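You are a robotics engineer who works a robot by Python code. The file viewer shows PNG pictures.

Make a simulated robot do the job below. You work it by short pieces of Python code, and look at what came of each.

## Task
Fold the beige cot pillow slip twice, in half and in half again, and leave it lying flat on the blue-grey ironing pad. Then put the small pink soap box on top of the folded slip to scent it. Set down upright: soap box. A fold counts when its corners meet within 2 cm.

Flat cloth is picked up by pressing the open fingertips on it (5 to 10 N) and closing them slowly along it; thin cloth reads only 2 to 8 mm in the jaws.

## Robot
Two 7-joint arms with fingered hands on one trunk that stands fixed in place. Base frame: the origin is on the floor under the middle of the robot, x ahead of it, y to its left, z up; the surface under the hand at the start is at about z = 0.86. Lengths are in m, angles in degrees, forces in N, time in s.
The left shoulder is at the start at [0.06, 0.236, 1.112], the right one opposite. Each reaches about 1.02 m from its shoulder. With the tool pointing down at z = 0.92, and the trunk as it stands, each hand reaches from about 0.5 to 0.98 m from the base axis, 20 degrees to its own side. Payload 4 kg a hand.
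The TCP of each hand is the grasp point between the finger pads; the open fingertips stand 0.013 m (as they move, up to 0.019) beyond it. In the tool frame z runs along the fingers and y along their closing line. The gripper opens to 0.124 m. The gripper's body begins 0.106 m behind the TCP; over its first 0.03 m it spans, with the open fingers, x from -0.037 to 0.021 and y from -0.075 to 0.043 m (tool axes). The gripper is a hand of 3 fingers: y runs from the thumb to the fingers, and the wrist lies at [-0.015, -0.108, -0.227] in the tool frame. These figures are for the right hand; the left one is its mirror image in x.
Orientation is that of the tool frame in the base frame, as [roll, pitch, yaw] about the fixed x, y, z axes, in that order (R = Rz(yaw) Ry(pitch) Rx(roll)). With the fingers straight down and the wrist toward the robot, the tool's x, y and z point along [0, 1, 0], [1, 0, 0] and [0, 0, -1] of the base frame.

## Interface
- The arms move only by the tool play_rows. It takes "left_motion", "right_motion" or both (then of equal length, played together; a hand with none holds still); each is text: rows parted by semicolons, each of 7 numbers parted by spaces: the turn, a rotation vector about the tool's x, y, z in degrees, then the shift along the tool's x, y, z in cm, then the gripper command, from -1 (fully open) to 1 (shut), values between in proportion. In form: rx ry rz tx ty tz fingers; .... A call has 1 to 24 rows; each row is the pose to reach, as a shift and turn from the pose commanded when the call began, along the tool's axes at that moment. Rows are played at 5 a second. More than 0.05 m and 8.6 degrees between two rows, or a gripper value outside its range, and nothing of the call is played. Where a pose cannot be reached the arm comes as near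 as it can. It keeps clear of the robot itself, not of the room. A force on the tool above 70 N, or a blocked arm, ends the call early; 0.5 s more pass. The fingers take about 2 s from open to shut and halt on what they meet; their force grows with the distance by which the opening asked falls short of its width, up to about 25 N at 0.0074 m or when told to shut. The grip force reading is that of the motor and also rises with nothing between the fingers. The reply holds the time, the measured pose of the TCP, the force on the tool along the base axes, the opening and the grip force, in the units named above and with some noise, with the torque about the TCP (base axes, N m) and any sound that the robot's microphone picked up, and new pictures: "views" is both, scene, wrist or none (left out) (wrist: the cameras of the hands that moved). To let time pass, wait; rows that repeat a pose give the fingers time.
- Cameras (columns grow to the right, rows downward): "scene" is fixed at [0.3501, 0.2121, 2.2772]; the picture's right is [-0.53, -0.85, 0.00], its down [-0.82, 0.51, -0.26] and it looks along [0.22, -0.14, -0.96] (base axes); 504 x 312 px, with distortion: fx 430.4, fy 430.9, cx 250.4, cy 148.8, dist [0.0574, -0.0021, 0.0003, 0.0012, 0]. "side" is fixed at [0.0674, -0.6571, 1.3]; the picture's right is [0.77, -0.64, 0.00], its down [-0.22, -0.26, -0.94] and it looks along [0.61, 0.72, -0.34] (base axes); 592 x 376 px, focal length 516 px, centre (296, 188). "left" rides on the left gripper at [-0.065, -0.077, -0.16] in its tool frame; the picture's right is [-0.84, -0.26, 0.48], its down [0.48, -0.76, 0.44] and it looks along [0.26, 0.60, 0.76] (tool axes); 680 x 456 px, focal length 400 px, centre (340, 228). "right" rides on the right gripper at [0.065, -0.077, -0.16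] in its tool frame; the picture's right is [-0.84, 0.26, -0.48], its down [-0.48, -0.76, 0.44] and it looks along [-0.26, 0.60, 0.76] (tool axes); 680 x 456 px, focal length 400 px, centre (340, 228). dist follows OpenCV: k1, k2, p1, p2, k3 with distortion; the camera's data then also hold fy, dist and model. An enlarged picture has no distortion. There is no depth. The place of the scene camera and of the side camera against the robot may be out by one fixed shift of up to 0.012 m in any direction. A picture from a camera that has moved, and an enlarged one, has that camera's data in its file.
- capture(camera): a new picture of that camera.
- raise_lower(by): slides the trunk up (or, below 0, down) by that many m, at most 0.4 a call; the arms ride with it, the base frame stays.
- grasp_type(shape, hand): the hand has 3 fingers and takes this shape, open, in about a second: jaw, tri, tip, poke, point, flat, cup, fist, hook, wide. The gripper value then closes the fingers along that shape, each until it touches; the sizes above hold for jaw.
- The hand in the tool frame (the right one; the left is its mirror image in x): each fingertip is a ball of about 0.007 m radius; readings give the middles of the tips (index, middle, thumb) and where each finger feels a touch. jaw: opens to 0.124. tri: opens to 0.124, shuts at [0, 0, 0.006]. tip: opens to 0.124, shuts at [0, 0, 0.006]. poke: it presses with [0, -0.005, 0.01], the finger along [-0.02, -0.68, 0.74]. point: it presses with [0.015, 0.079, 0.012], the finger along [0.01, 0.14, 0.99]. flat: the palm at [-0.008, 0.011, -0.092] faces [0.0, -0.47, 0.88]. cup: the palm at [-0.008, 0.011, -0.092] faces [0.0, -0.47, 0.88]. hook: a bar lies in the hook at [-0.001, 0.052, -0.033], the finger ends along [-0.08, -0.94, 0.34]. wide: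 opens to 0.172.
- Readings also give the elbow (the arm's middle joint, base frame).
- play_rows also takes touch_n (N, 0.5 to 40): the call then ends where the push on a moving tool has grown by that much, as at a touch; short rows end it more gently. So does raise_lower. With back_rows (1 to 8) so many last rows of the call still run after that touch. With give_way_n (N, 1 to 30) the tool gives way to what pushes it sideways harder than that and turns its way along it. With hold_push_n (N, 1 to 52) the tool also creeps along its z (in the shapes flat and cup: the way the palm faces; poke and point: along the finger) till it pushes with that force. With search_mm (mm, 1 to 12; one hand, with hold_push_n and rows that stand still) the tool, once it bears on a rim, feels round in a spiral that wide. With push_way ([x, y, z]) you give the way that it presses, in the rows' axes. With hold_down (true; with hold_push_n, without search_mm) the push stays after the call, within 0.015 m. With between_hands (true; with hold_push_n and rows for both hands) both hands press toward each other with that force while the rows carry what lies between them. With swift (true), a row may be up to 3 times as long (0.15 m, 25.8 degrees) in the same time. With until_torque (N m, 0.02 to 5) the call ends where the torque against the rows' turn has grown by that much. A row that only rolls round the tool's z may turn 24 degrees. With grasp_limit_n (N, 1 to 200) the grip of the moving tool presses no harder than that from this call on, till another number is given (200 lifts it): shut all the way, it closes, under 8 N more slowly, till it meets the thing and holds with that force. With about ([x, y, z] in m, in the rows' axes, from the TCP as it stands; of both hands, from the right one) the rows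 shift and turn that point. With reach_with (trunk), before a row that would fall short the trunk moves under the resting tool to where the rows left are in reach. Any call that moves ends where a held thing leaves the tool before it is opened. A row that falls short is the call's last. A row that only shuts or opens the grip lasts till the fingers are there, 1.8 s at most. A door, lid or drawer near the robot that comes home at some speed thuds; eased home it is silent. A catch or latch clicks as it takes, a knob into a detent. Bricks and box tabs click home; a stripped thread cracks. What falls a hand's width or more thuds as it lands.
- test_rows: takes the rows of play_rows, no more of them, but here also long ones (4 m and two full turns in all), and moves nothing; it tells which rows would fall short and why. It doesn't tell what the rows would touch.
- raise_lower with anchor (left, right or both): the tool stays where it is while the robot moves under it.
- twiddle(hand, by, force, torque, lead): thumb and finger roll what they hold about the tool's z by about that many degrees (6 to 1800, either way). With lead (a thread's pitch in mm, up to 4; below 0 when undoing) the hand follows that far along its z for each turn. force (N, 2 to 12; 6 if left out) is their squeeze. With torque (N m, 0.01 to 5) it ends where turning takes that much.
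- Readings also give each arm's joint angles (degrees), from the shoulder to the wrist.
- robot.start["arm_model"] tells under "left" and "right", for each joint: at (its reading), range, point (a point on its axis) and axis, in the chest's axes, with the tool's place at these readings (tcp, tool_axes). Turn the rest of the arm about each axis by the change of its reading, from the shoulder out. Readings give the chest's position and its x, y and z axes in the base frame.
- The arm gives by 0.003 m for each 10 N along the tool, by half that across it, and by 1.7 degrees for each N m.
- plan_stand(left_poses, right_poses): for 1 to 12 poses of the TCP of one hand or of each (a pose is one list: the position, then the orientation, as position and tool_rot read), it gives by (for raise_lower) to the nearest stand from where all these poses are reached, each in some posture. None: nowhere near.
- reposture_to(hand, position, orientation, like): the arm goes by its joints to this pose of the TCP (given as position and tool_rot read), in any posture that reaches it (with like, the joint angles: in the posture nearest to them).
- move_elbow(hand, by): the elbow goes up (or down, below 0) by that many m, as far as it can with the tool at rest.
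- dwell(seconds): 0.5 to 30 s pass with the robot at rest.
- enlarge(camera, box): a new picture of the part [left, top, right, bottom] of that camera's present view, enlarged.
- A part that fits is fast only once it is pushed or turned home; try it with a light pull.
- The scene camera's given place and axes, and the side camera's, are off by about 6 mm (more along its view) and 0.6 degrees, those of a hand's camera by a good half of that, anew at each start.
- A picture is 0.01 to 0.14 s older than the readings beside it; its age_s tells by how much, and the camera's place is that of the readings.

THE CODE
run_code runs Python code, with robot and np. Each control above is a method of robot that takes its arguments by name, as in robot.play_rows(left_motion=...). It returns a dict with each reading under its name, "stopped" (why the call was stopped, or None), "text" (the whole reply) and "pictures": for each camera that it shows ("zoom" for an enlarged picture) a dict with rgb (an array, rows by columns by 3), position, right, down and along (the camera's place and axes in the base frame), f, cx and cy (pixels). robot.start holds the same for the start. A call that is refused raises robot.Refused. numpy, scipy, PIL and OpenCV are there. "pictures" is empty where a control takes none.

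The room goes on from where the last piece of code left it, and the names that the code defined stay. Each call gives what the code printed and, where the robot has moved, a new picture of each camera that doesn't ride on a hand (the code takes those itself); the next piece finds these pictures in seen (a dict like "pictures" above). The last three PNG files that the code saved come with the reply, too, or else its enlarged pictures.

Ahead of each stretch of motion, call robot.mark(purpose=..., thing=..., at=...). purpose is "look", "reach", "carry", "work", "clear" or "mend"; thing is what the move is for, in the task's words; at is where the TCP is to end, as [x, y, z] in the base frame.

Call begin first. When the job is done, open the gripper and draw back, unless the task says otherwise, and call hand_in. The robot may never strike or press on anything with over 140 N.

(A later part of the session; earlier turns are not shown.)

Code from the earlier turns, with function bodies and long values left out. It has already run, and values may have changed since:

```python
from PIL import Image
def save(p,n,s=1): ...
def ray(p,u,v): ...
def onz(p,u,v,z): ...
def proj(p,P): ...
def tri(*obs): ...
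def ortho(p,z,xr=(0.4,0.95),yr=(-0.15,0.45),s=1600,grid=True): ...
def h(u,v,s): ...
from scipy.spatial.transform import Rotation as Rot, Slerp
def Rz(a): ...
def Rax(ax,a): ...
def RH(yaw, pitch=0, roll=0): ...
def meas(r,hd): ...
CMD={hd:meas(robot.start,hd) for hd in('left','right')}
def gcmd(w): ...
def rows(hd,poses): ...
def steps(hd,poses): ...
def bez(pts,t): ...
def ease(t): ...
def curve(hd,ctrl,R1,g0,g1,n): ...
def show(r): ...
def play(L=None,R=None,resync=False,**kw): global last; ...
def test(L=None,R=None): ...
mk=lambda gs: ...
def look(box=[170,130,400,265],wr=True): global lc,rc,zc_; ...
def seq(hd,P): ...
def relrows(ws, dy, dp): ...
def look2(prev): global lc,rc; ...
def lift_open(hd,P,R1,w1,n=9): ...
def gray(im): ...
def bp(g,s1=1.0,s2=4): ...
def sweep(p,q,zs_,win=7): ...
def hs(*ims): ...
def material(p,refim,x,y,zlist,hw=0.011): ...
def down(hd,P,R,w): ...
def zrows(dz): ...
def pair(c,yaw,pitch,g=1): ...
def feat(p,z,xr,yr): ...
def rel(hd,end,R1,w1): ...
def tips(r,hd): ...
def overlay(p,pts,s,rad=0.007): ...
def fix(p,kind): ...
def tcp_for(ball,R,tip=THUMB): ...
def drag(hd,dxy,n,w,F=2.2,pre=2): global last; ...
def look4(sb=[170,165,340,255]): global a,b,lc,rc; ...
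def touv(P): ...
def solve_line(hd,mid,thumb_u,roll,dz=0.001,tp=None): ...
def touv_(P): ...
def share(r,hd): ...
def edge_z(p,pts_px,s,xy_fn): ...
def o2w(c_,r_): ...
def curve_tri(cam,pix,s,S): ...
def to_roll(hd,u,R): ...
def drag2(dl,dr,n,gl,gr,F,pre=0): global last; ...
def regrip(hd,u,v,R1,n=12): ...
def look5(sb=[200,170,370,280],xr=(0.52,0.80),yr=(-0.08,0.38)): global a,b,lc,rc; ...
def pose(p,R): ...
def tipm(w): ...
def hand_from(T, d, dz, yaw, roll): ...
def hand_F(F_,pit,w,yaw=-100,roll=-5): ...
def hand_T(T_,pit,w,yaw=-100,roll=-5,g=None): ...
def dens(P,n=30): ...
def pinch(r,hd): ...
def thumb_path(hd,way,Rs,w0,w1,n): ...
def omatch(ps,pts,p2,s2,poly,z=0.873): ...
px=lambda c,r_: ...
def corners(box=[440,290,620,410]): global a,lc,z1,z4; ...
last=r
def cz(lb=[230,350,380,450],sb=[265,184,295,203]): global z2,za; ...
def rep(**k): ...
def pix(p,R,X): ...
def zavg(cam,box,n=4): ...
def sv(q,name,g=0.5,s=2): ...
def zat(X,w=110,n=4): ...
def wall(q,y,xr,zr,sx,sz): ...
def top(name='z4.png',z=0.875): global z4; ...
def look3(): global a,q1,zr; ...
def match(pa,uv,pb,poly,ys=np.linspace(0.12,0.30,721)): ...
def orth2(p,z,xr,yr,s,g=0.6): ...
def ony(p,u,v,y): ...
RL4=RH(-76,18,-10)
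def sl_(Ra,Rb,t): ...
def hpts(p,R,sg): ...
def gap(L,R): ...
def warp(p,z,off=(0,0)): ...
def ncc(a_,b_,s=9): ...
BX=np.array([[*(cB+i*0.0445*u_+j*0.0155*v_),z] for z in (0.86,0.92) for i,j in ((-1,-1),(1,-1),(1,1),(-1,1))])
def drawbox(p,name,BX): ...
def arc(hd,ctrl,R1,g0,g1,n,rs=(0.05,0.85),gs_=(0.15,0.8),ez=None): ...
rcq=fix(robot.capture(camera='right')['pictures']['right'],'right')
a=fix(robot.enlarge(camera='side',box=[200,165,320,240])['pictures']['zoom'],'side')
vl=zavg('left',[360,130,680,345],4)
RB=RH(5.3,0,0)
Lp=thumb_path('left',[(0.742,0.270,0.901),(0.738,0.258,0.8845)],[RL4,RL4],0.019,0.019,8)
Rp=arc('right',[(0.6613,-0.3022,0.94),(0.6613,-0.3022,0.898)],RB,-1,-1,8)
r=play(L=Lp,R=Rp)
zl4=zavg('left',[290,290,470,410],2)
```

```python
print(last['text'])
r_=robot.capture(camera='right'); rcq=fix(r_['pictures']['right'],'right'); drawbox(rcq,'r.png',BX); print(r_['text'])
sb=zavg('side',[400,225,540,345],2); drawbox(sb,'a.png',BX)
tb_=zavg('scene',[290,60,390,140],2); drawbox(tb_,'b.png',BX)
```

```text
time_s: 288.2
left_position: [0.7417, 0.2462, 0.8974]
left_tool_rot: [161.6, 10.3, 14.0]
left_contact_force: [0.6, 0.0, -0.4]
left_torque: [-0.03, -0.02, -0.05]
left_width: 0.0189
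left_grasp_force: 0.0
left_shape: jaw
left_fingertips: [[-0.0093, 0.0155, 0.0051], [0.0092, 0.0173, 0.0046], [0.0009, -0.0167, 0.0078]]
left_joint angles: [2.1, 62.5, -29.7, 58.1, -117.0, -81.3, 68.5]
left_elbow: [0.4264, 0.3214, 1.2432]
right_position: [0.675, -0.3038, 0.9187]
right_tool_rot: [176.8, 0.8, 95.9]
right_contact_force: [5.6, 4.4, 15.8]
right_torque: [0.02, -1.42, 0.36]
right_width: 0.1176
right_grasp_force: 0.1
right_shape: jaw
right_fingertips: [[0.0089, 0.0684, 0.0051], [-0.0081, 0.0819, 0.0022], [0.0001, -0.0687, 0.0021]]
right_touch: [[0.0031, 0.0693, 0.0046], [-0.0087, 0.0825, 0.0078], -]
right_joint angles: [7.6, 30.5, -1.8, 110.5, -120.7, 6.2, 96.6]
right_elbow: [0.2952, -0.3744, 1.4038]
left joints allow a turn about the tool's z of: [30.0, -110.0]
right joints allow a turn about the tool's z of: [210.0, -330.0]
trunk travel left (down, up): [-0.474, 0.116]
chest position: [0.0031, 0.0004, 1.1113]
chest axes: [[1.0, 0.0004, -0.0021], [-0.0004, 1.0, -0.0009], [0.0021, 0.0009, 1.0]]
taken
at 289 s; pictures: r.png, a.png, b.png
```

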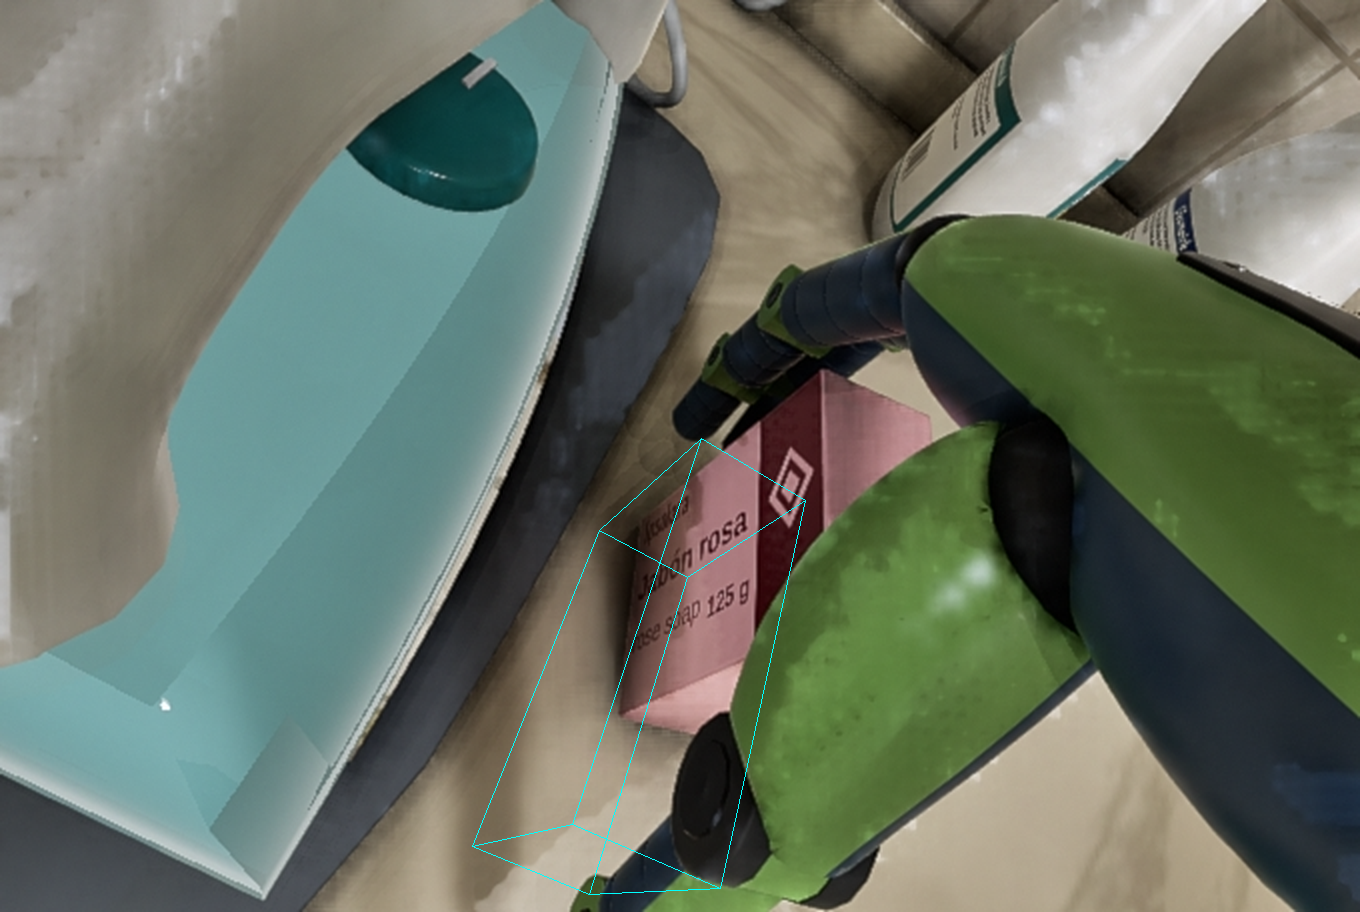

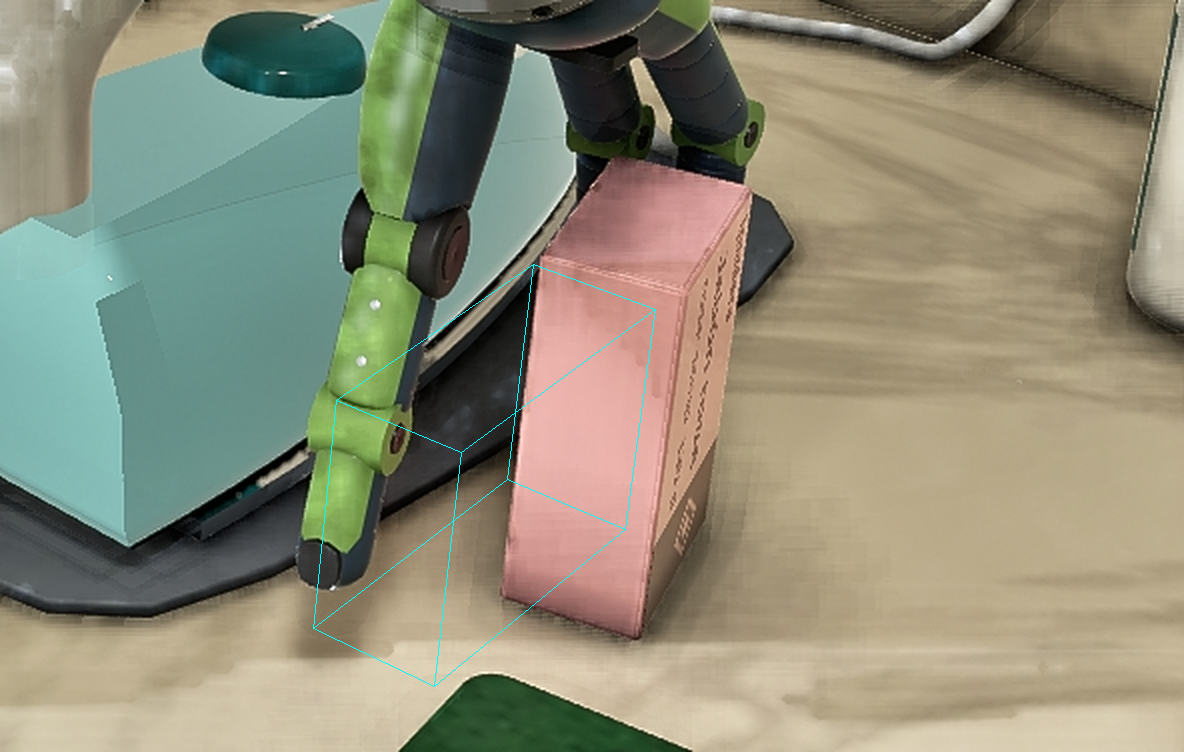

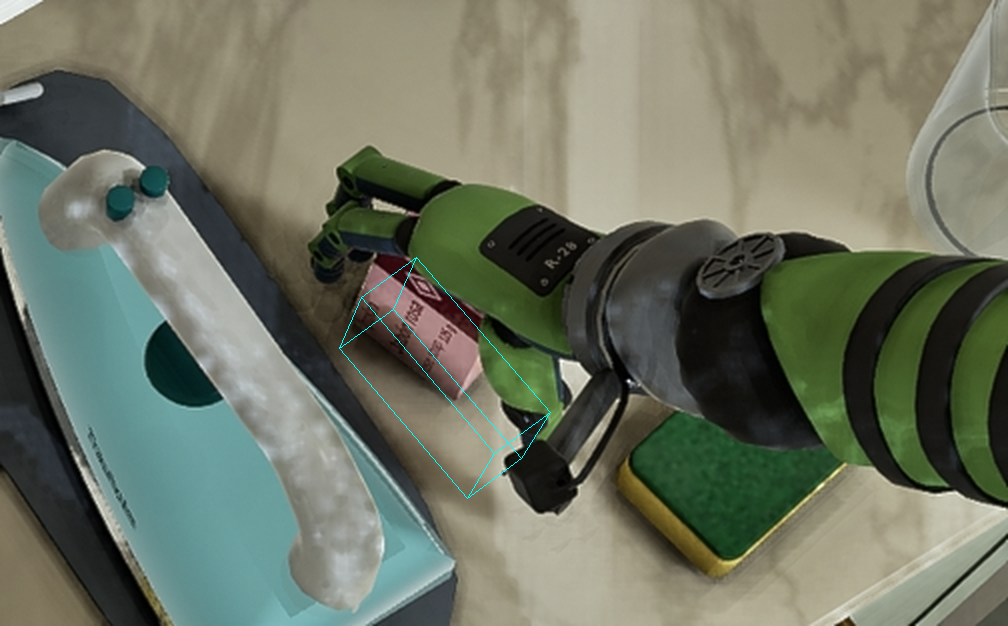

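```python
r=robot.dwell(seconds=0.5); last=r; show(r); print(tips(r,'right').round(4))
rcq=fix(robot.capture(camera='right')['pictures']['right'],'right'); sv(rcq,'r.png',0.8)
sb=zavg('side',[400,225,540,345],2); sv(sb,'a.png',1.0)
for nm,uv,z in (('b1',(502,597),0.86),('b2',(640,639),0.86),('b3',(704,520),0.86),('t1',(541,256),0.949),('t2',(683,291),0.949),('t3',(751,187),0.949),('t4',(612,157),0.949)):
    print(nm,onz(sb,uv[0]/2,uv[1]/2,z).round(4))
print(tri((sb,502/2,597/2),(rcq,619/2,715/2)),tri((sb,612/2,157/2),(rcq,824/2,370/2)),tri((sb,751/2,187/2),(rcq,930/2,416/2)))
```

```text
t 289.7 stopped None
left position=[0.7428, 0.2464, 0.8997] tool_rot=[161.6, 10.3, 14.0] contact_force=[-0.1, -0.1, 0.6] torque=[-0.02, 0.01, 0.03] width=0.0189 grasp_force=0.0 elbow=[0.4264, 0.3214, 1.2432] joint angles=[2.0, 62.4, -29.7, 58.2, -117.1, -81.3, 68.5] fingertips=[[-0.0093, 0.0155, 0.0051], [0.0092, 0.0173, 0.0046], [0.0009, -0.0167, 0.0078]]
right position=[0.6636, -0.3008, 0.899] tool_rot=[180.0, -0.1, 95.4] contact_force=[-0.2, -0.5, 0.2] torque=[-0.03, -0.02, -0.01] width=0.1176 grasp_force=0.1 elbow=[0.3043, -0.3591, 1.4036] joint angles=[1.0, 32.2, -10.4, 110.4, -117.6, 2.5, 96.7] fingertips=[[0.008, 0.0693, 0.0054], [-0.0082, 0.0686, 0.0049], [0.0001, -0.0687, 0.0021]]
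{'left_mean force': [0.15, 0.35, 0.46], 'right_mean force': [-0.82, 0.19, -0.03]}
[[ 0.7318 -0.2863  0.8936]
 [ 0.7327 -0.3025  0.8941]
 [ 0.5952 -0.3072  0.8969]]
b1 [ 0.6594 -0.3129  0.86  ]
b2 [ 0.6692 -0.3427  0.86  ]
b3 [ 0.7249 -0.3257  0.86  ]
t1 [ 0.6596 -0.3121  0.949 ]
t2 [ 0.6694 -0.3413  0.949 ]
t3 [ 0.7266 -0.3245  0.949 ]
t4 [ 0.7156 -0.2949  0.949 ]
(array([ 0.65919769, -0.31281831,  0.86000094]), [0.0002, 0.0002]) (array([ 0.71472159, -0.29541203,  0.94952084]), [0.0, 0.0]) (array([ 0.72494312, -0.32518697,  0.94948252]), [0.0004, 0.0004])
at 290 s; pictures: scene, side, r.png, a.png
```

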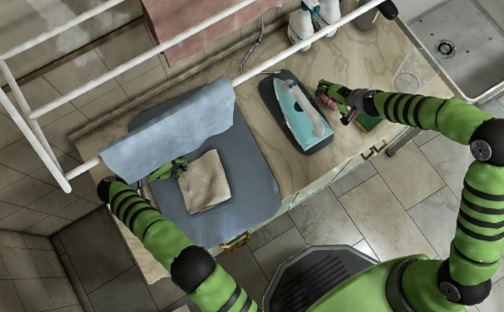

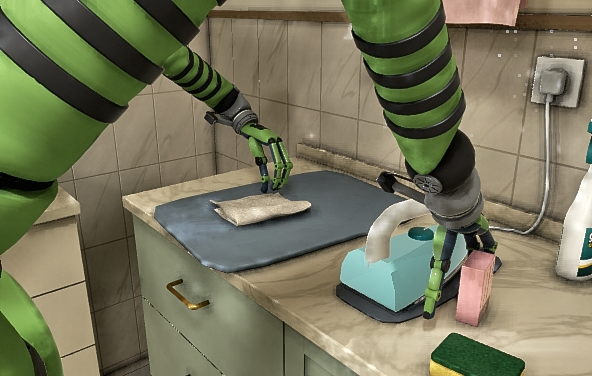

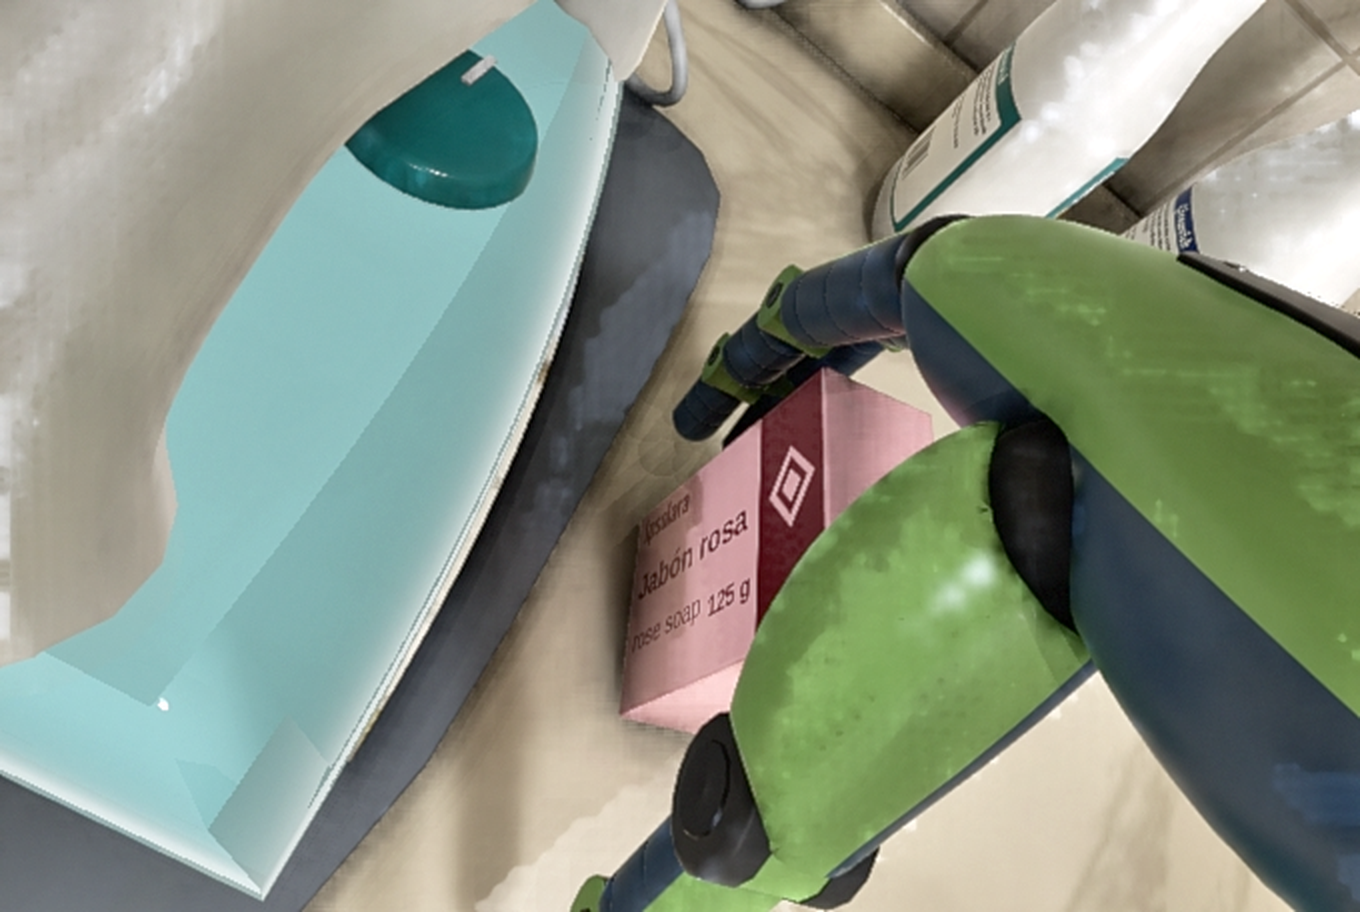

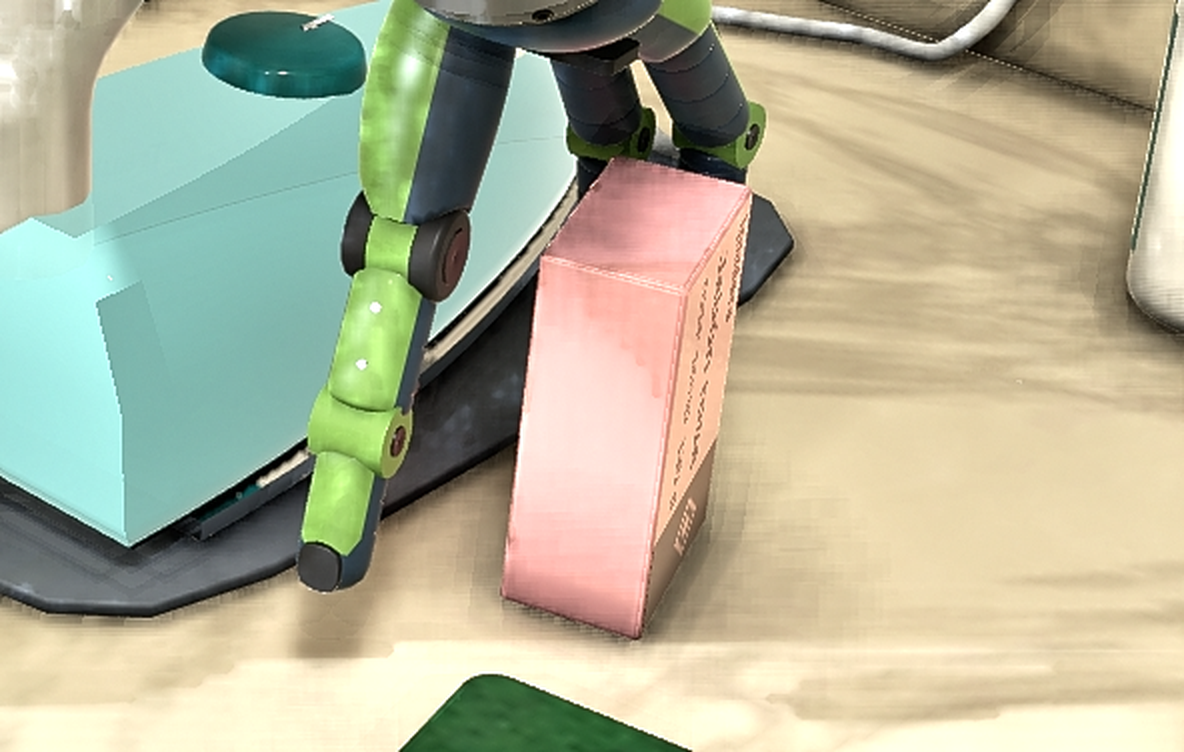

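```python
AM=robot.start['arm_model']
print(type(AM['right'])); import json; print(json.dumps(AM['right'],default=lambda o: np.round(o,4).tolist())[:2500])
sc=fix(robot.capture(camera='scene')['pictures']['scene'],'scene')
zz_=zavg('scene',[270,0,450,150],2); zz_['rgb']=zz_['rgb'].astype(np.uint8)
Image.fromarray(ortho(zz_,0.86,(0.48,1.05),(-0.70,-0.08),1600)).save('o0.png')
sd=fix(robot.capture(camera='side')['pictures']['side'],'side'); save(sd,'s.png',2)
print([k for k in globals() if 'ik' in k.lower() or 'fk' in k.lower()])
```

```text
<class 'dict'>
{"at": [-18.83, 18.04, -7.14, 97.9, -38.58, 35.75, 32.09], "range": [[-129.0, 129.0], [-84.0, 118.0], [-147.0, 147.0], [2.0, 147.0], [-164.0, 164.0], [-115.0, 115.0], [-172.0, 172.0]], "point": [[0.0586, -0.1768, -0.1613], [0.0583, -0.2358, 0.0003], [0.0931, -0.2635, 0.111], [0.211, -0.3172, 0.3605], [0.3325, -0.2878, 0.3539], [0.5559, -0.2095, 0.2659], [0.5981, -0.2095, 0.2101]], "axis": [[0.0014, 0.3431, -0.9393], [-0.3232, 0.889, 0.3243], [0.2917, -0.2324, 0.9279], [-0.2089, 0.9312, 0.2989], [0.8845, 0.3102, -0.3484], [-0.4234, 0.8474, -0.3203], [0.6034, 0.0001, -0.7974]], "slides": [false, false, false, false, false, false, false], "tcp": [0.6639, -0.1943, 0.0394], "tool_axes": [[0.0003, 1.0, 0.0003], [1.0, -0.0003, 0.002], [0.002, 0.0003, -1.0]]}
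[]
at 290 s; pictures: o0.png, s.png
```

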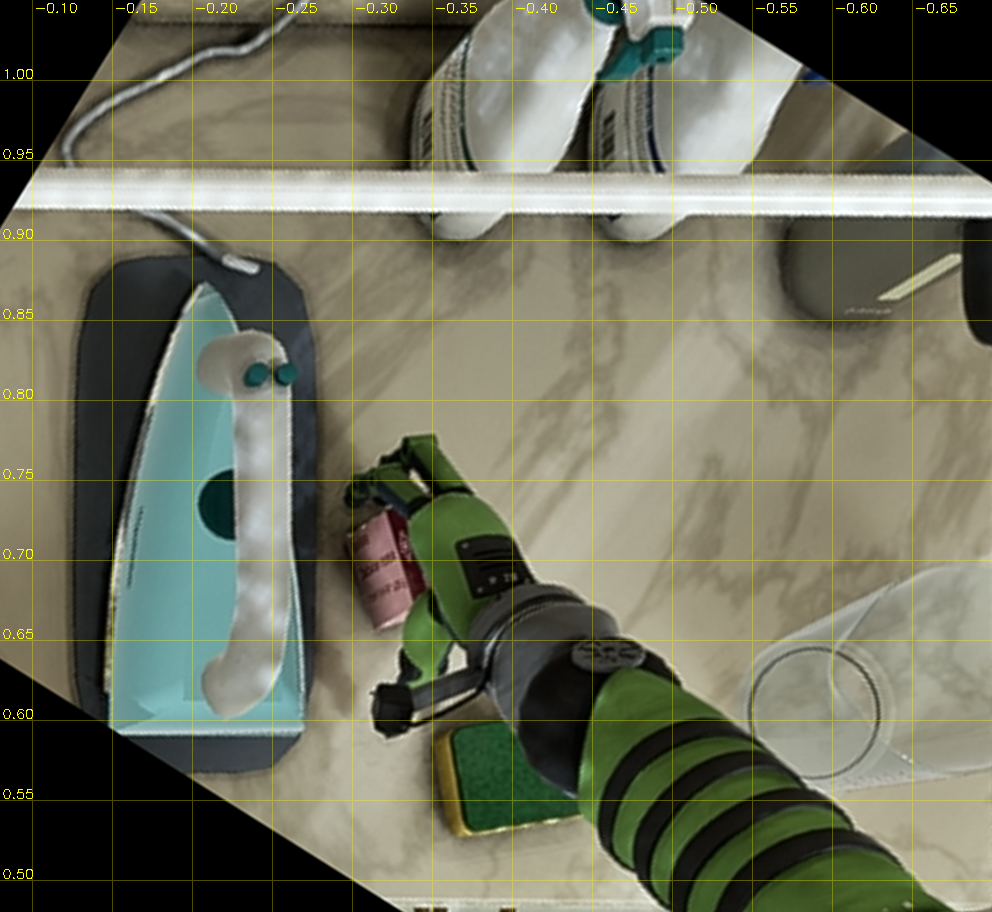

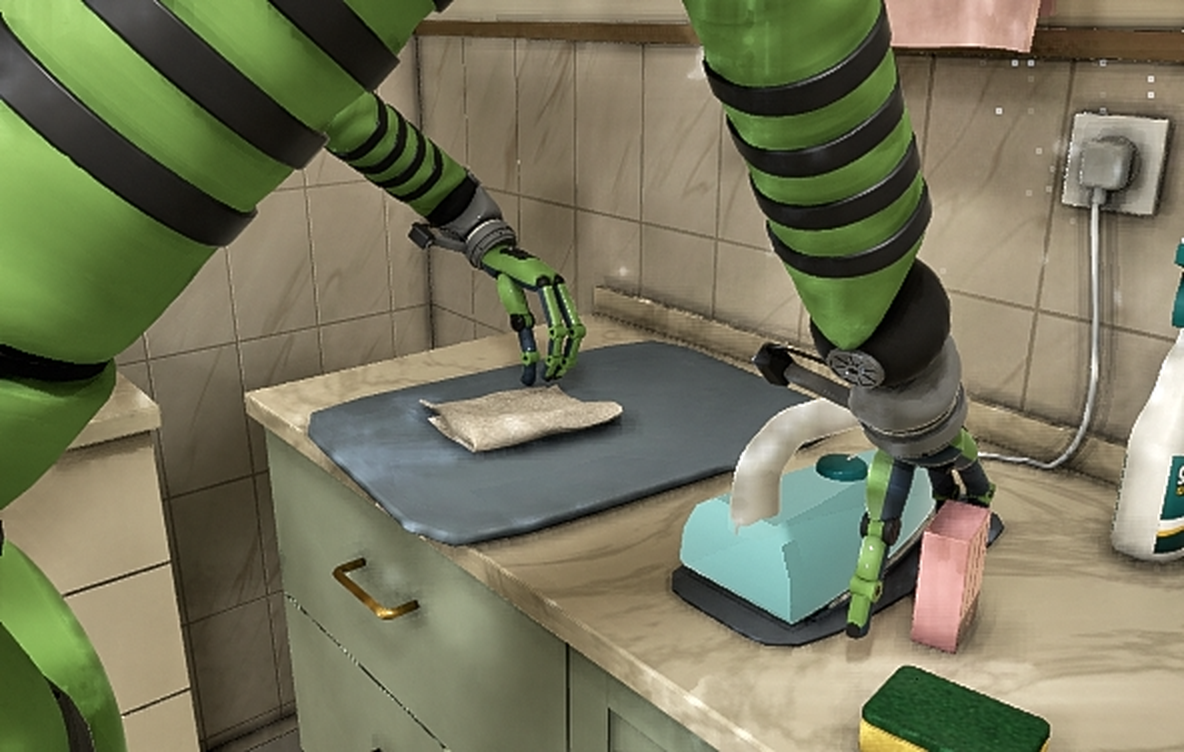

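```python
M=AM['right']; AT=np.array(M['at']); PT=np.array(M['point']); AX=np.array(M['axis']); RG=np.array(M['range'])
def fkR(q,r=None):
    r=r or last; cp=np.array(r['chest position']); CA=np.array(r['chest axes']).T
    R=np.eye(3); t=np.zeros(3); J=[]
    for i in range(7):
        Ri=Rot.from_rotvec(AX[i]/np.linalg.norm(AX[i])*np.radians(q[i]-AT[i])).as_matrix()
        J.append(cp+CA@(R@PT[i]+t)); t=R@(PT[i]-Ri@PT[i])+t; R=R@Ri
    return cp+CA@(R@np.array(M['tcp'])+t),CA@R@np.array(M['tool_axes']).T,np.array(J)
q0=np.array(last['right_joint angles']); p_,R_,J_=fkR(q0); print(p_.round(4),meas(last,'right')[0],J_[3].round(3),J_[5].round(3))
from scipy.optimize import least_squares
def ikR(p,R,qs):
    f=lambda q: np.r_[(fkR(q)[0]-p)*1000,np.degrees(Rot.from_matrix(R.T@fkR(q)[1]).as_rotvec())*3,(q-qs)*0.02]
    s=least_squares(f,np.clip(qs,RG[:,0]+1,RG[:,1]-1),bounds=(RG[:,0],RG[:,1])); return s.x,float(np.linalg.norm(s.fun[:6]))
YB=17.3; BETA=25
ub=np.array([np.cos(np.radians(YB)),np.sin(np.radians(YB)),0])
R1=RH(YB+90,0,BETA); R2=RH(90,0,BETA-90)
print('d1',R1[:,2].round(3),'d2',R2[:,2].round(3),'new top ->',(R2@R1.T@ub).round(3))
G1=np.array([0.692,-0.319,0.922])+0.0105*ub
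W=[((0.69,-0.305,0.93),RB),((0.695,-0.32,1.0),RB),((0.70,-0.33,1.01),sl_(RB,R1,0.33)),((0.71,-0.325,1.01),sl_(RB,R1,0.66)),(G1-0.075*R1[:,2],R1),(G1,R1),(G1+[0,0,0.07],R1),
   ((0.70,-0.31,1.06),sl_(R1,R2,0.3)),((0.70,-0.22,1.10),sl_(R1,R2,0.6)),((0.69,-0.05,1.09),sl_(R1,R2,0.85)),((0.685,0.15,1.02),R2),((0.685,0.208,0.92),R2)]
q=q0.copy()
for p,R in W:
    q,e=ikR(np.array(p,float),R,q); J_=fkR(q)[2]; print(np.round(p,3),q.round(0),round(e,1),'elbow',J_[3].round(2),'wrist',J_[5].round(2),'cam',(np.array(p)+R@np.array([0.065,-0.077,-0.16])).round(3))
CMD['right']=meas(last,'right')
test(R=[(np.array(p,float),R,0.0) for p,R in W])
```

```text
[ 0.6626 -0.3029  0.9001] [ 0.6636 -0.3008  0.899 ] [ 0.307 -0.355  1.403] [ 0.557 -0.328  1.127]
d1 [-0.403 -0.126 -0.906] d2 [ 0.906 -0.    -0.423] new top -> [-0.  0.  1.]
[ 0.69  -0.305  0.93 ] [ -15.   35.  -31.  105. -123.   -8.  110.] 0.0 elbow [ 0.32 -0.29  1.41] wrist [ 0.58 -0.33  1.16] cam [ 0.607 -0.247  1.09 ]
[ 0.695 -0.32   1.   ] [ -28.   34.  -47.  101. -132.  -20.  122.] 0.0 elbow [ 0.29 -0.26  1.44] wrist [ 0.59 -0.35  1.23] cam [ 0.612 -0.262  1.16 ]
[ 0.7  -0.33  1.01] [ -12.   40.  -38.   80. -137.  -55.  103.] 0.0 elbow [ 0.34 -0.3   1.39] wrist [ 0.66 -0.42  1.24] cam [ 0.625 -0.335  1.184]
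[ 0.71  -0.325  1.01 ] [  -0.   56.  -31.   47. -142.  -92.   91.] 0.0 elbow [ 0.41 -0.32  1.29] wrist [ 0.76 -0.43  1.23] cam [ 0.677 -0.378  1.188]
[ 0.732 -0.306  0.99 ] [   6.   72.   -9.   16. -164. -115.   79.] 33.0 elbow [ 0.45 -0.31  1.17] wrist [ 0.82 -0.37  1.21] cam [ 0.764 -0.377  1.162]
[ 0.702 -0.316  0.922] [   8.   77.  -11.   17. -164. -115.   76.] 12.2 elbow [ 0.45 -0.32  1.14] wrist [ 0.82 -0.38  1.13] cam [ 0.733 -0.387  1.094]
[ 0.702 -0.316  0.992] [   6.   68.  -10.   24. -164. -115.   77.] 17.8 elbow [ 0.44 -0.32  1.2 ] wrist [ 0.81 -0.38  1.2 ] cam [ 0.733 -0.387  1.164]
[ 0.7  -0.31  1.06] [   4.   43.   -8.   58. -162.  -87.   65.] 0.0 elbow [ 0.36 -0.35  1.35] wrist [ 0.73 -0.4   1.29] cam [ 0.646 -0.392  1.222]
[ 0.7  -0.22  1.1 ] [   1.   25.   -1.   91. -154.  -48.   52.] 0.0 elbow [ 0.26 -0.36  1.43] wrist [ 0.62 -0.33  1.31] cam [ 0.575 -0.306  1.213]
[ 0.69 -0.05  1.09] [-18.  24.  -5. 113. -83. -15. -15.] 0.1 elbow [ 0.25 -0.3   1.46] wrist [ 0.53 -0.16  1.25] cam [ 0.527 -0.132  1.141]
[0.685 0.15  1.02 ] [-59.  53. -35. 110. -16. -38. -54.] 0.0 elbow [ 0.25 -0.05  1.41] wrist [0.49 0.04 1.13] cam [0.513 0.073 1.029]
[0.685 0.208 0.92 ] [-59.  68. -32. 102.  -6. -43. -55.] 0.0 elbow [0.27 0.02 1.33] wrist [0.49 0.1  1.03] cam [0.513 0.131 0.929]
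R steps [ 0.212 35.422]
right hand would fall short: row 5, 6, 7, 8 (row 5: joint 6 at its end (1 is at the shoulder); short by 0.022 m and 21.0 degrees; another posture of the arm reaches the last pose; with reach_with the robot looks for a place from which the rows are in reach)
right fingertips at the last pose, as now bent (base frame): [[0.684, 0.275, 0.911], [0.691, 0.275, 0.926], [0.685, 0.137, 0.919]]
at 290 s; pictures: scene, side
```

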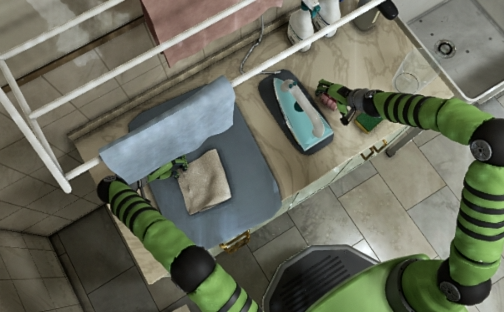

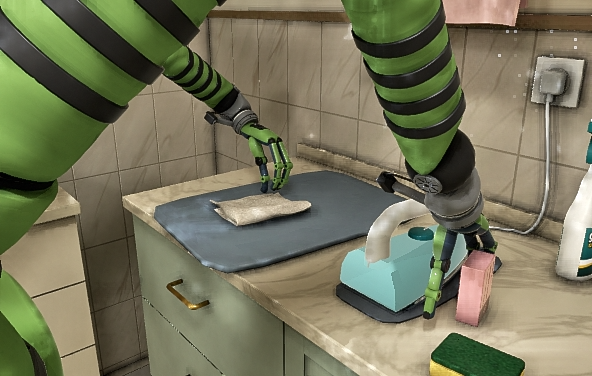

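```python
def best_ik(p,R,q,dz=0):
    q_,e=ikR(np.array(p,float)-[0,0,dz],R,q); return q_,e
qA=np.array([0,56,-31,47,-142,-92,91.])
for dz in (0,0.1):
  for yaw in (107.3,95):
    for beta,pit in ((10,0),(15,0),(20,0),(20,-10),(20,10)):
        R=RH(yaw,pit,beta); o=[]
        for p in (G1,G1+[0,0,0.05]):
            q,e=best_ik(p,R,qA,dz); o.append((q[[3,4,5]].round(0).tolist(),round(e,1)))
        print('nat',dz,yaw,beta,pit,o)
print()
for beta,psi in ((12,15),(15,25)):
    R1=RH(YB-90,0,-beta); R2=RH(psi-90,0,90-beta); print('d',R1[:,2].round(2),R2[:,2].round(2),(R2@R1.T@ub).round(2))
    T2=np.array([0.70,0.208,0.922])-0.017*np.array([np.cos(np.radians(psi)),np.sin(np.radians(psi)),0])
    W=[((0.69,-0.305,0.93),RB),((0.695,-0.32,1.0),RB),((0.70,-0.33,1.01),sl_(RB,R1,0.33)),((0.71,-0.325,1.01),sl_(RB,R1,0.66)),(G1-0.07*R1[:,2],R1),(G1,R1),(G1+[0,0,0.09],R1),
       ((0.70,-0.31,1.08),sl_(R1,R2,0.25)),((0.70,-0.22,1.10),sl_(R1,R2,0.5)),((0.69,-0.05,1.09),sl_(R1,R2,0.8)),((0.685,0.15,1.02),R2),(T2,R2)]
    q=q0.copy()
    for p,R in W:
        q,e=ikR(np.array(p,float),R,q); J_=fkR(q)[2]; print(np.round(p,3),q.round(0),round(e,1),'elbow',J_[3].round(2),'wrist',J_[5].round(2),'cam',(np.array(p)+R@np.array([0.065,-0.077,-0.16])).round(3))
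    test(R=[(np.array(p,float),R,0.0) for p,R in W])
```

```text
nat 0 107.3 10 0 [([43.0, -150.0, -98.0], 0.0), ([41.0, -150.0, -102.0], 0.0)]
nat 0 107.3 15 0 [([33.0, -149.0, -106.0], 0.0), ([30.0, -148.0, -111.0], 0.0)]
nat 0 107.3 20 0 [([16.0, -164.0, -115.0], 2.0), ([21.0, -164.0, -115.0], 5.2)]
nat 0 107.3 20 -10 [([31.0, -154.0, -106.0], 0.0), ([27.0, -154.0, -112.0], 0.0)]
nat 0 107.3 20 10 [([17.0, -164.0, -115.0], 10.0), ([21.0, -164.0, -115.0], 12.6)]
nat 0 95 10 0 [([51.0, -146.0, -90.0], 0.0), ([49.0, -146.0, -94.0], 0.0)]
nat 0 95 15 0 [([43.0, -146.0, -97.0], 0.0), ([41.0, -146.0, -101.0], 0.0)]
nat 0 95 20 0 [([31.0, -144.0, -105.0], 0.0), ([28.0, -144.0, -110.0], 0.0)]
nat 0 95 20 -10 [([36.0, -151.0, -101.0], 0.0), ([33.0, -151.0, -106.0], 0.0)]
nat 0 95 20 10 [([25.0, -138.0, -110.0], 0.0), ([23.0, -137.0, -113.0], 0.0)]
nat 0.1 107.3 10 0 [([42.0, -149.0, -92.0], 0.0), ([44.0, -150.0, -95.0], 0.0)]
nat 0.1 107.3 15 0 [([30.0, -148.0, -100.0], 0.0), ([33.0, -149.0, -103.0], 0.0)]
nat 0.1 107.3 20 0 [([12.0, -145.0, -111.0], 3.9), ([12.0, -145.0, -115.0], 1.8)]
nat 0.1 107.3 20 -10 [([29.0, -153.0, -100.0], 0.0), ([32.0, -154.0, -102.0], 0.0)]
nat 0.1 107.3 20 10 [([12.0, -141.0, -112.0], 13.0), ([12.0, -152.0, -115.0], 10.3)]
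nat 0.1 95 10 0 [([50.0, -145.0, -84.0], 0.0), ([51.0, -145.0, -86.0], 0.0)]
nat 0.1 95 15 0 [([41.0, -145.0, -91.0], 0.0), ([43.0, -145.0, -94.0], 0.0)]
nat 0.1 95 20 0 [([27.0, -144.0, -101.0], 0.0), ([30.0, -144.0, -102.0], 0.0)]
nat 0.1 95 20 -10 [([34.0, -150.0, -95.0], 0.0), ([36.0, -150.0, -97.0], 0.0)]
nat 0.1 95 20 10 [([12.0, -137.0, -109.0], 1.0), ([22.0, -138.0, -108.0], 0.0)]

d [-0.2  -0.06 -0.98] [ 0.94  0.25 -0.21] [0. 0. 1.]
[ 0.69  -0.305  0.93 ] [ -15.   35.  -31.  105. -123.   -8.  110.] 0.0 elbow [ 0.32 -0.29  1.41] wrist [ 0.58 -0.33  1.16] cam [ 0.607 -0.247  1.09 ]
[ 0.695 -0.32   1.   ] [ -28.   34.  -47.  101. -132.  -20.  122.] 0.0 elbow [ 0.29 -0.26  1.44] wrist [ 0.59 -0.35  1.23] cam [ 0.612 -0.262  1.16 ]
[ 0.7  -0.33  1.01] [ -46.   52.  -74.   98. -133.  -25.  156.] 0.0 elbow [ 0.31 -0.13  1.4 ] wrist [ 0.61 -0.3   1.24] cam [ 0.659 -0.234  1.168]
[ 0.71  -0.325  1.01 ] [ -37.  105. -127.   90.  -90.  -76.  172.] 6.8 elbow [ 0.39 -0.01  1.11] wrist [ 0.65 -0.25  1.24] cam [ 0.723 -0.213  1.162]
[ 0.716 -0.312  0.99 ] [ -40.  106. -124.   96.  -90.  -72.  172.] 86.4 elbow [0.38 0.01 1.1 ] wrist [ 0.63 -0.25  1.22] cam [ 0.785 -0.209  1.133]
[ 0.702 -0.316  0.922] [ -45.  102. -107.  101.  -90.  -57.  172.] 81.7 elbow [0.37 0.02 1.13] wrist [ 0.61 -0.26  1.15] cam [ 0.772 -0.214  1.065]
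[ 0.702 -0.316  1.012] [ -37.  108. -131.   95.  -90.  -79.  172.] 81.2 elbow [ 0.39 -0.    1.09] wrist [ 0.62 -0.25  1.24] cam [ 0.772 -0.214  1.155]
[ 0.7  -0.31  1.08] [ -57.   79. -105.  111.  -90.  -41.  172.] 66.5 elbow [0.31 0.02 1.29] wrist [ 0.54 -0.27  1.26] cam [ 0.711 -0.225  1.249]
[ 0.7  -0.22  1.1 ] [-62.  39. -63. 109. -49.  26. 134.] 0.0 elbow [ 0.21 -0.14  1.47] wrist [ 0.54 -0.15  1.28] cam [ 0.647 -0.154  1.269]
[ 0.69 -0.05  1.09] [-86.  77. -80. 116. -27.   4. 162.] 0.0 elbow [0.13 0.1  1.32] wrist [0.46 0.   1.19] cam [ 0.567 -0.003  1.226]
[0.685 0.15  1.02 ] [-94. 109. -80.  95.   4.  21. 172.] 0.0 elbow [0.07 0.16 1.11] wrist [0.44 0.2  1.05] cam [0.527 0.187 1.117]
[0.684 0.204 0.922] [-92. 118. -79.  83.  13.  30. 172.] 10.5 elbow [0.09 0.16 1.05] wrist [0.44 0.25 0.97] cam [0.526 0.241 1.019]
R steps [ 0.212 27.007]
right hand would fall short: row 11, 12 (row 11: joint 6, 7 at its end (1 is at the shoulder); short by 0.188 m and 18.0 degrees; another posture of the arm reaches the last pose; with reach_with the robot looks for a place from which the rows are in reach)
right fingertips at the last pose, as now bent (base frame): [[0.706, 0.137, 0.929], [0.702, 0.136, 0.912], [0.665, 0.269, 0.922]]
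d [-0.25 -0.08 -0.97] [ 0.88  0.41 -0.26] [-0.  0.  1.]
[ 0.69  -0.305  0.93 ] [ -15.   35.  -31.  105. -123.   -8.  110.] 0.0 elbow [ 0.32 -0.29  1.41] wrist [ 0.58 -0.33  1.16] cam [ 0.607 -0.247  1.09 ]
[ 0.695 -0.32   1.   ] [ -28.   34.  -47.  101. -132.  -20.  122.] 0.0 elbow [ 0.29 -0.26  1.44] wrist [ 0.59 -0.35  1.23] cam [ 0.612 -0.262  1.16 ]
[ 0.7  -0.33  1.01] [ -46.   53.  -75.   98. -134.  -26.  157.] 0.0 elbow [ 0.32 -0.12  1.4 ] wrist [ 0.61 -0.29  1.24] cam [ 0.661 -0.232  1.167]
[ 0.71  -0.325  1.01 ] [ -36.  106. -130.   89.  -90.  -78.  172.] 7.7 elbow [ 0.39 -0.01  1.1 ] wrist [ 0.65 -0.24  1.24] cam [ 0.727 -0.21   1.159]
[ 0.719 -0.31   0.99 ] [ -37.  109. -129.   92.  -90.  -77.  172.] 89.2 elbow [ 0.39 -0.01  1.08] wrist [ 0.64 -0.24  1.22] cam [ 0.796 -0.206  1.127]
[ 0.702 -0.316  0.922] [ -42.  107. -114.   99.  -90.  -64.  172.] 84.7 elbow [0.37 0.02 1.1 ] wrist [ 0.62 -0.25  1.15] cam [ 0.779 -0.211  1.06 ]
[ 0.702 -0.316  1.012] [ -34.  111. -136.   92.  -90.  -85.  172.] 82.1 elbow [ 0.39 -0.02  1.07] wrist [ 0.64 -0.24  1.25] cam [ 0.779 -0.211  1.15 ]
[ 0.7  -0.31  1.08] [ -52.   87. -113.  107.  -90.  -56.  172.] 65.6 elbow [0.33 0.03 1.24] wrist [ 0.55 -0.27  1.28] cam [ 0.717 -0.226  1.249]
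[ 0.7  -0.22  1.1 ] [-59.  35. -60. 107. -45.  26. 123.] 0.0 elbow [ 0.22 -0.16  1.47] wrist [ 0.55 -0.17  1.29] cam [ 0.652 -0.161  1.273]
[ 0.69 -0.05  1.09] [-84.  70. -79. 118. -18.  -5. 143.] 0.0 elbow [0.14 0.07 1.36] wrist [ 0.47 -0.03  1.2 ] cam [ 0.57  -0.021  1.233]
[0.685 0.15  1.02 ] [-94. 105. -78. 103.   2.   5. 168.] 0.0 elbow [0.07 0.16 1.14] wrist [0.44 0.15 1.06] cam [0.528 0.162 1.124]
[0.685 0.201 0.922] [-94. 118. -77.  91.  10.  14. 172.] 0.0 elbow [0.08 0.16 1.05] wrist [0.44 0.2  0.97] cam [0.527 0.212 1.026]
R steps [ 0.212 27.077]
right hand would fall short: row 11, 12 (row 11: joint 5, 7 at its end (1 is at the shoulder); short by 0.064 m and 6.0 degrees; another posture of the arm reaches the last pose; with reach_with the robot looks for a place from which the rows are in reach)
right fingertips at the last pose, as now bent (base frame): [[0.718, 0.139, 0.928], [0.714, 0.137, 0.912], [0.655, 0.262, 0.921]]
at 290 s; pictures: scene, side
```

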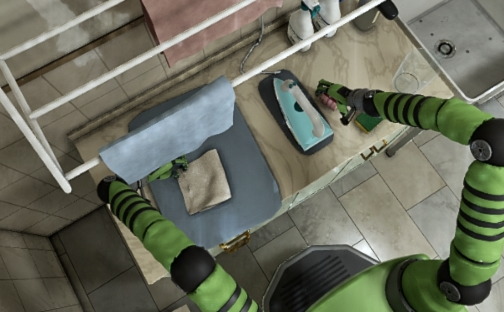

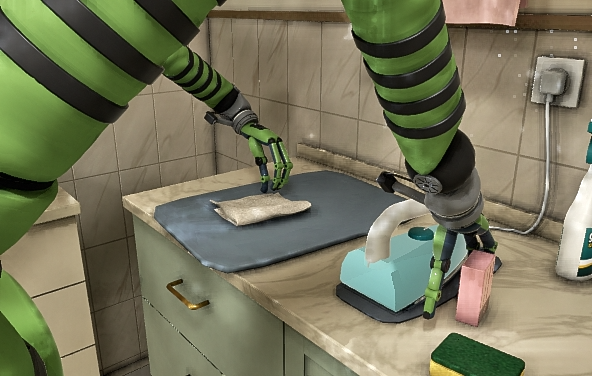

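```python
print(tips(last,'left').round(4))
robot.mark(purpose='work',thing='overhanging corner of the folded pillow slip',at=[0.743,0.236,0.893])
r=drag('left',(0,-0.011),6,0.019,F=1.5,pre=5)
cz([290,290,470,410],[262,180,298,203])
```

```text
[[0.7379 0.2284 0.9014]
 [0.7561 0.2313 0.8991]
 [0.7382 0.2591 0.8871]]
t 292.3 stopped None
left position=[0.7427, 0.2349, 0.8934] tool_rot=[161.8, 10.2, 14.0] contact_force=[0.0, 0.9, 3.2] torque=[0.06, -0.02, 0.01] width=0.0188 grasp_force=0.0 elbow=[0.4273, 0.3184, 1.2487] joint angles=[1.3, 62.6, -29.6, 59.1, -116.7, -80.2, 68.1] fingertips=[[-0.0093, 0.0155, 0.0051], [0.0092, 0.0173, 0.0046], [-0.0005, -0.0177, 0.0074]]
right position=[0.6635, -0.301, 0.899] tool_rot=[180.0, -0.1, 95.4] contact_force=[0.7, 0.4, -0.2] torque=[-0.02, -0.01, -0.01] width=0.1176 grasp_force=0.0 elbow=[0.3043, -0.3591, 1.4036] joint angles=[1.1, 32.2, -10.2, 110.4, -117.6, 2.6, 96.7] fingertips=[[0.008, 0.0693, 0.0054], [-0.0082, 0.0686, 0.0049], [0.0001, -0.0687, 0.0021]]
{"left joints allow a turn about the tool's z of": [30.0, -110.0]}
[[0.7378 0.2169 0.895 ]
 [0.756  0.2198 0.8928]
 [0.7366 0.2483 0.8811]]
at 292 s; pictures: scene, side, z2.png, a.png
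```

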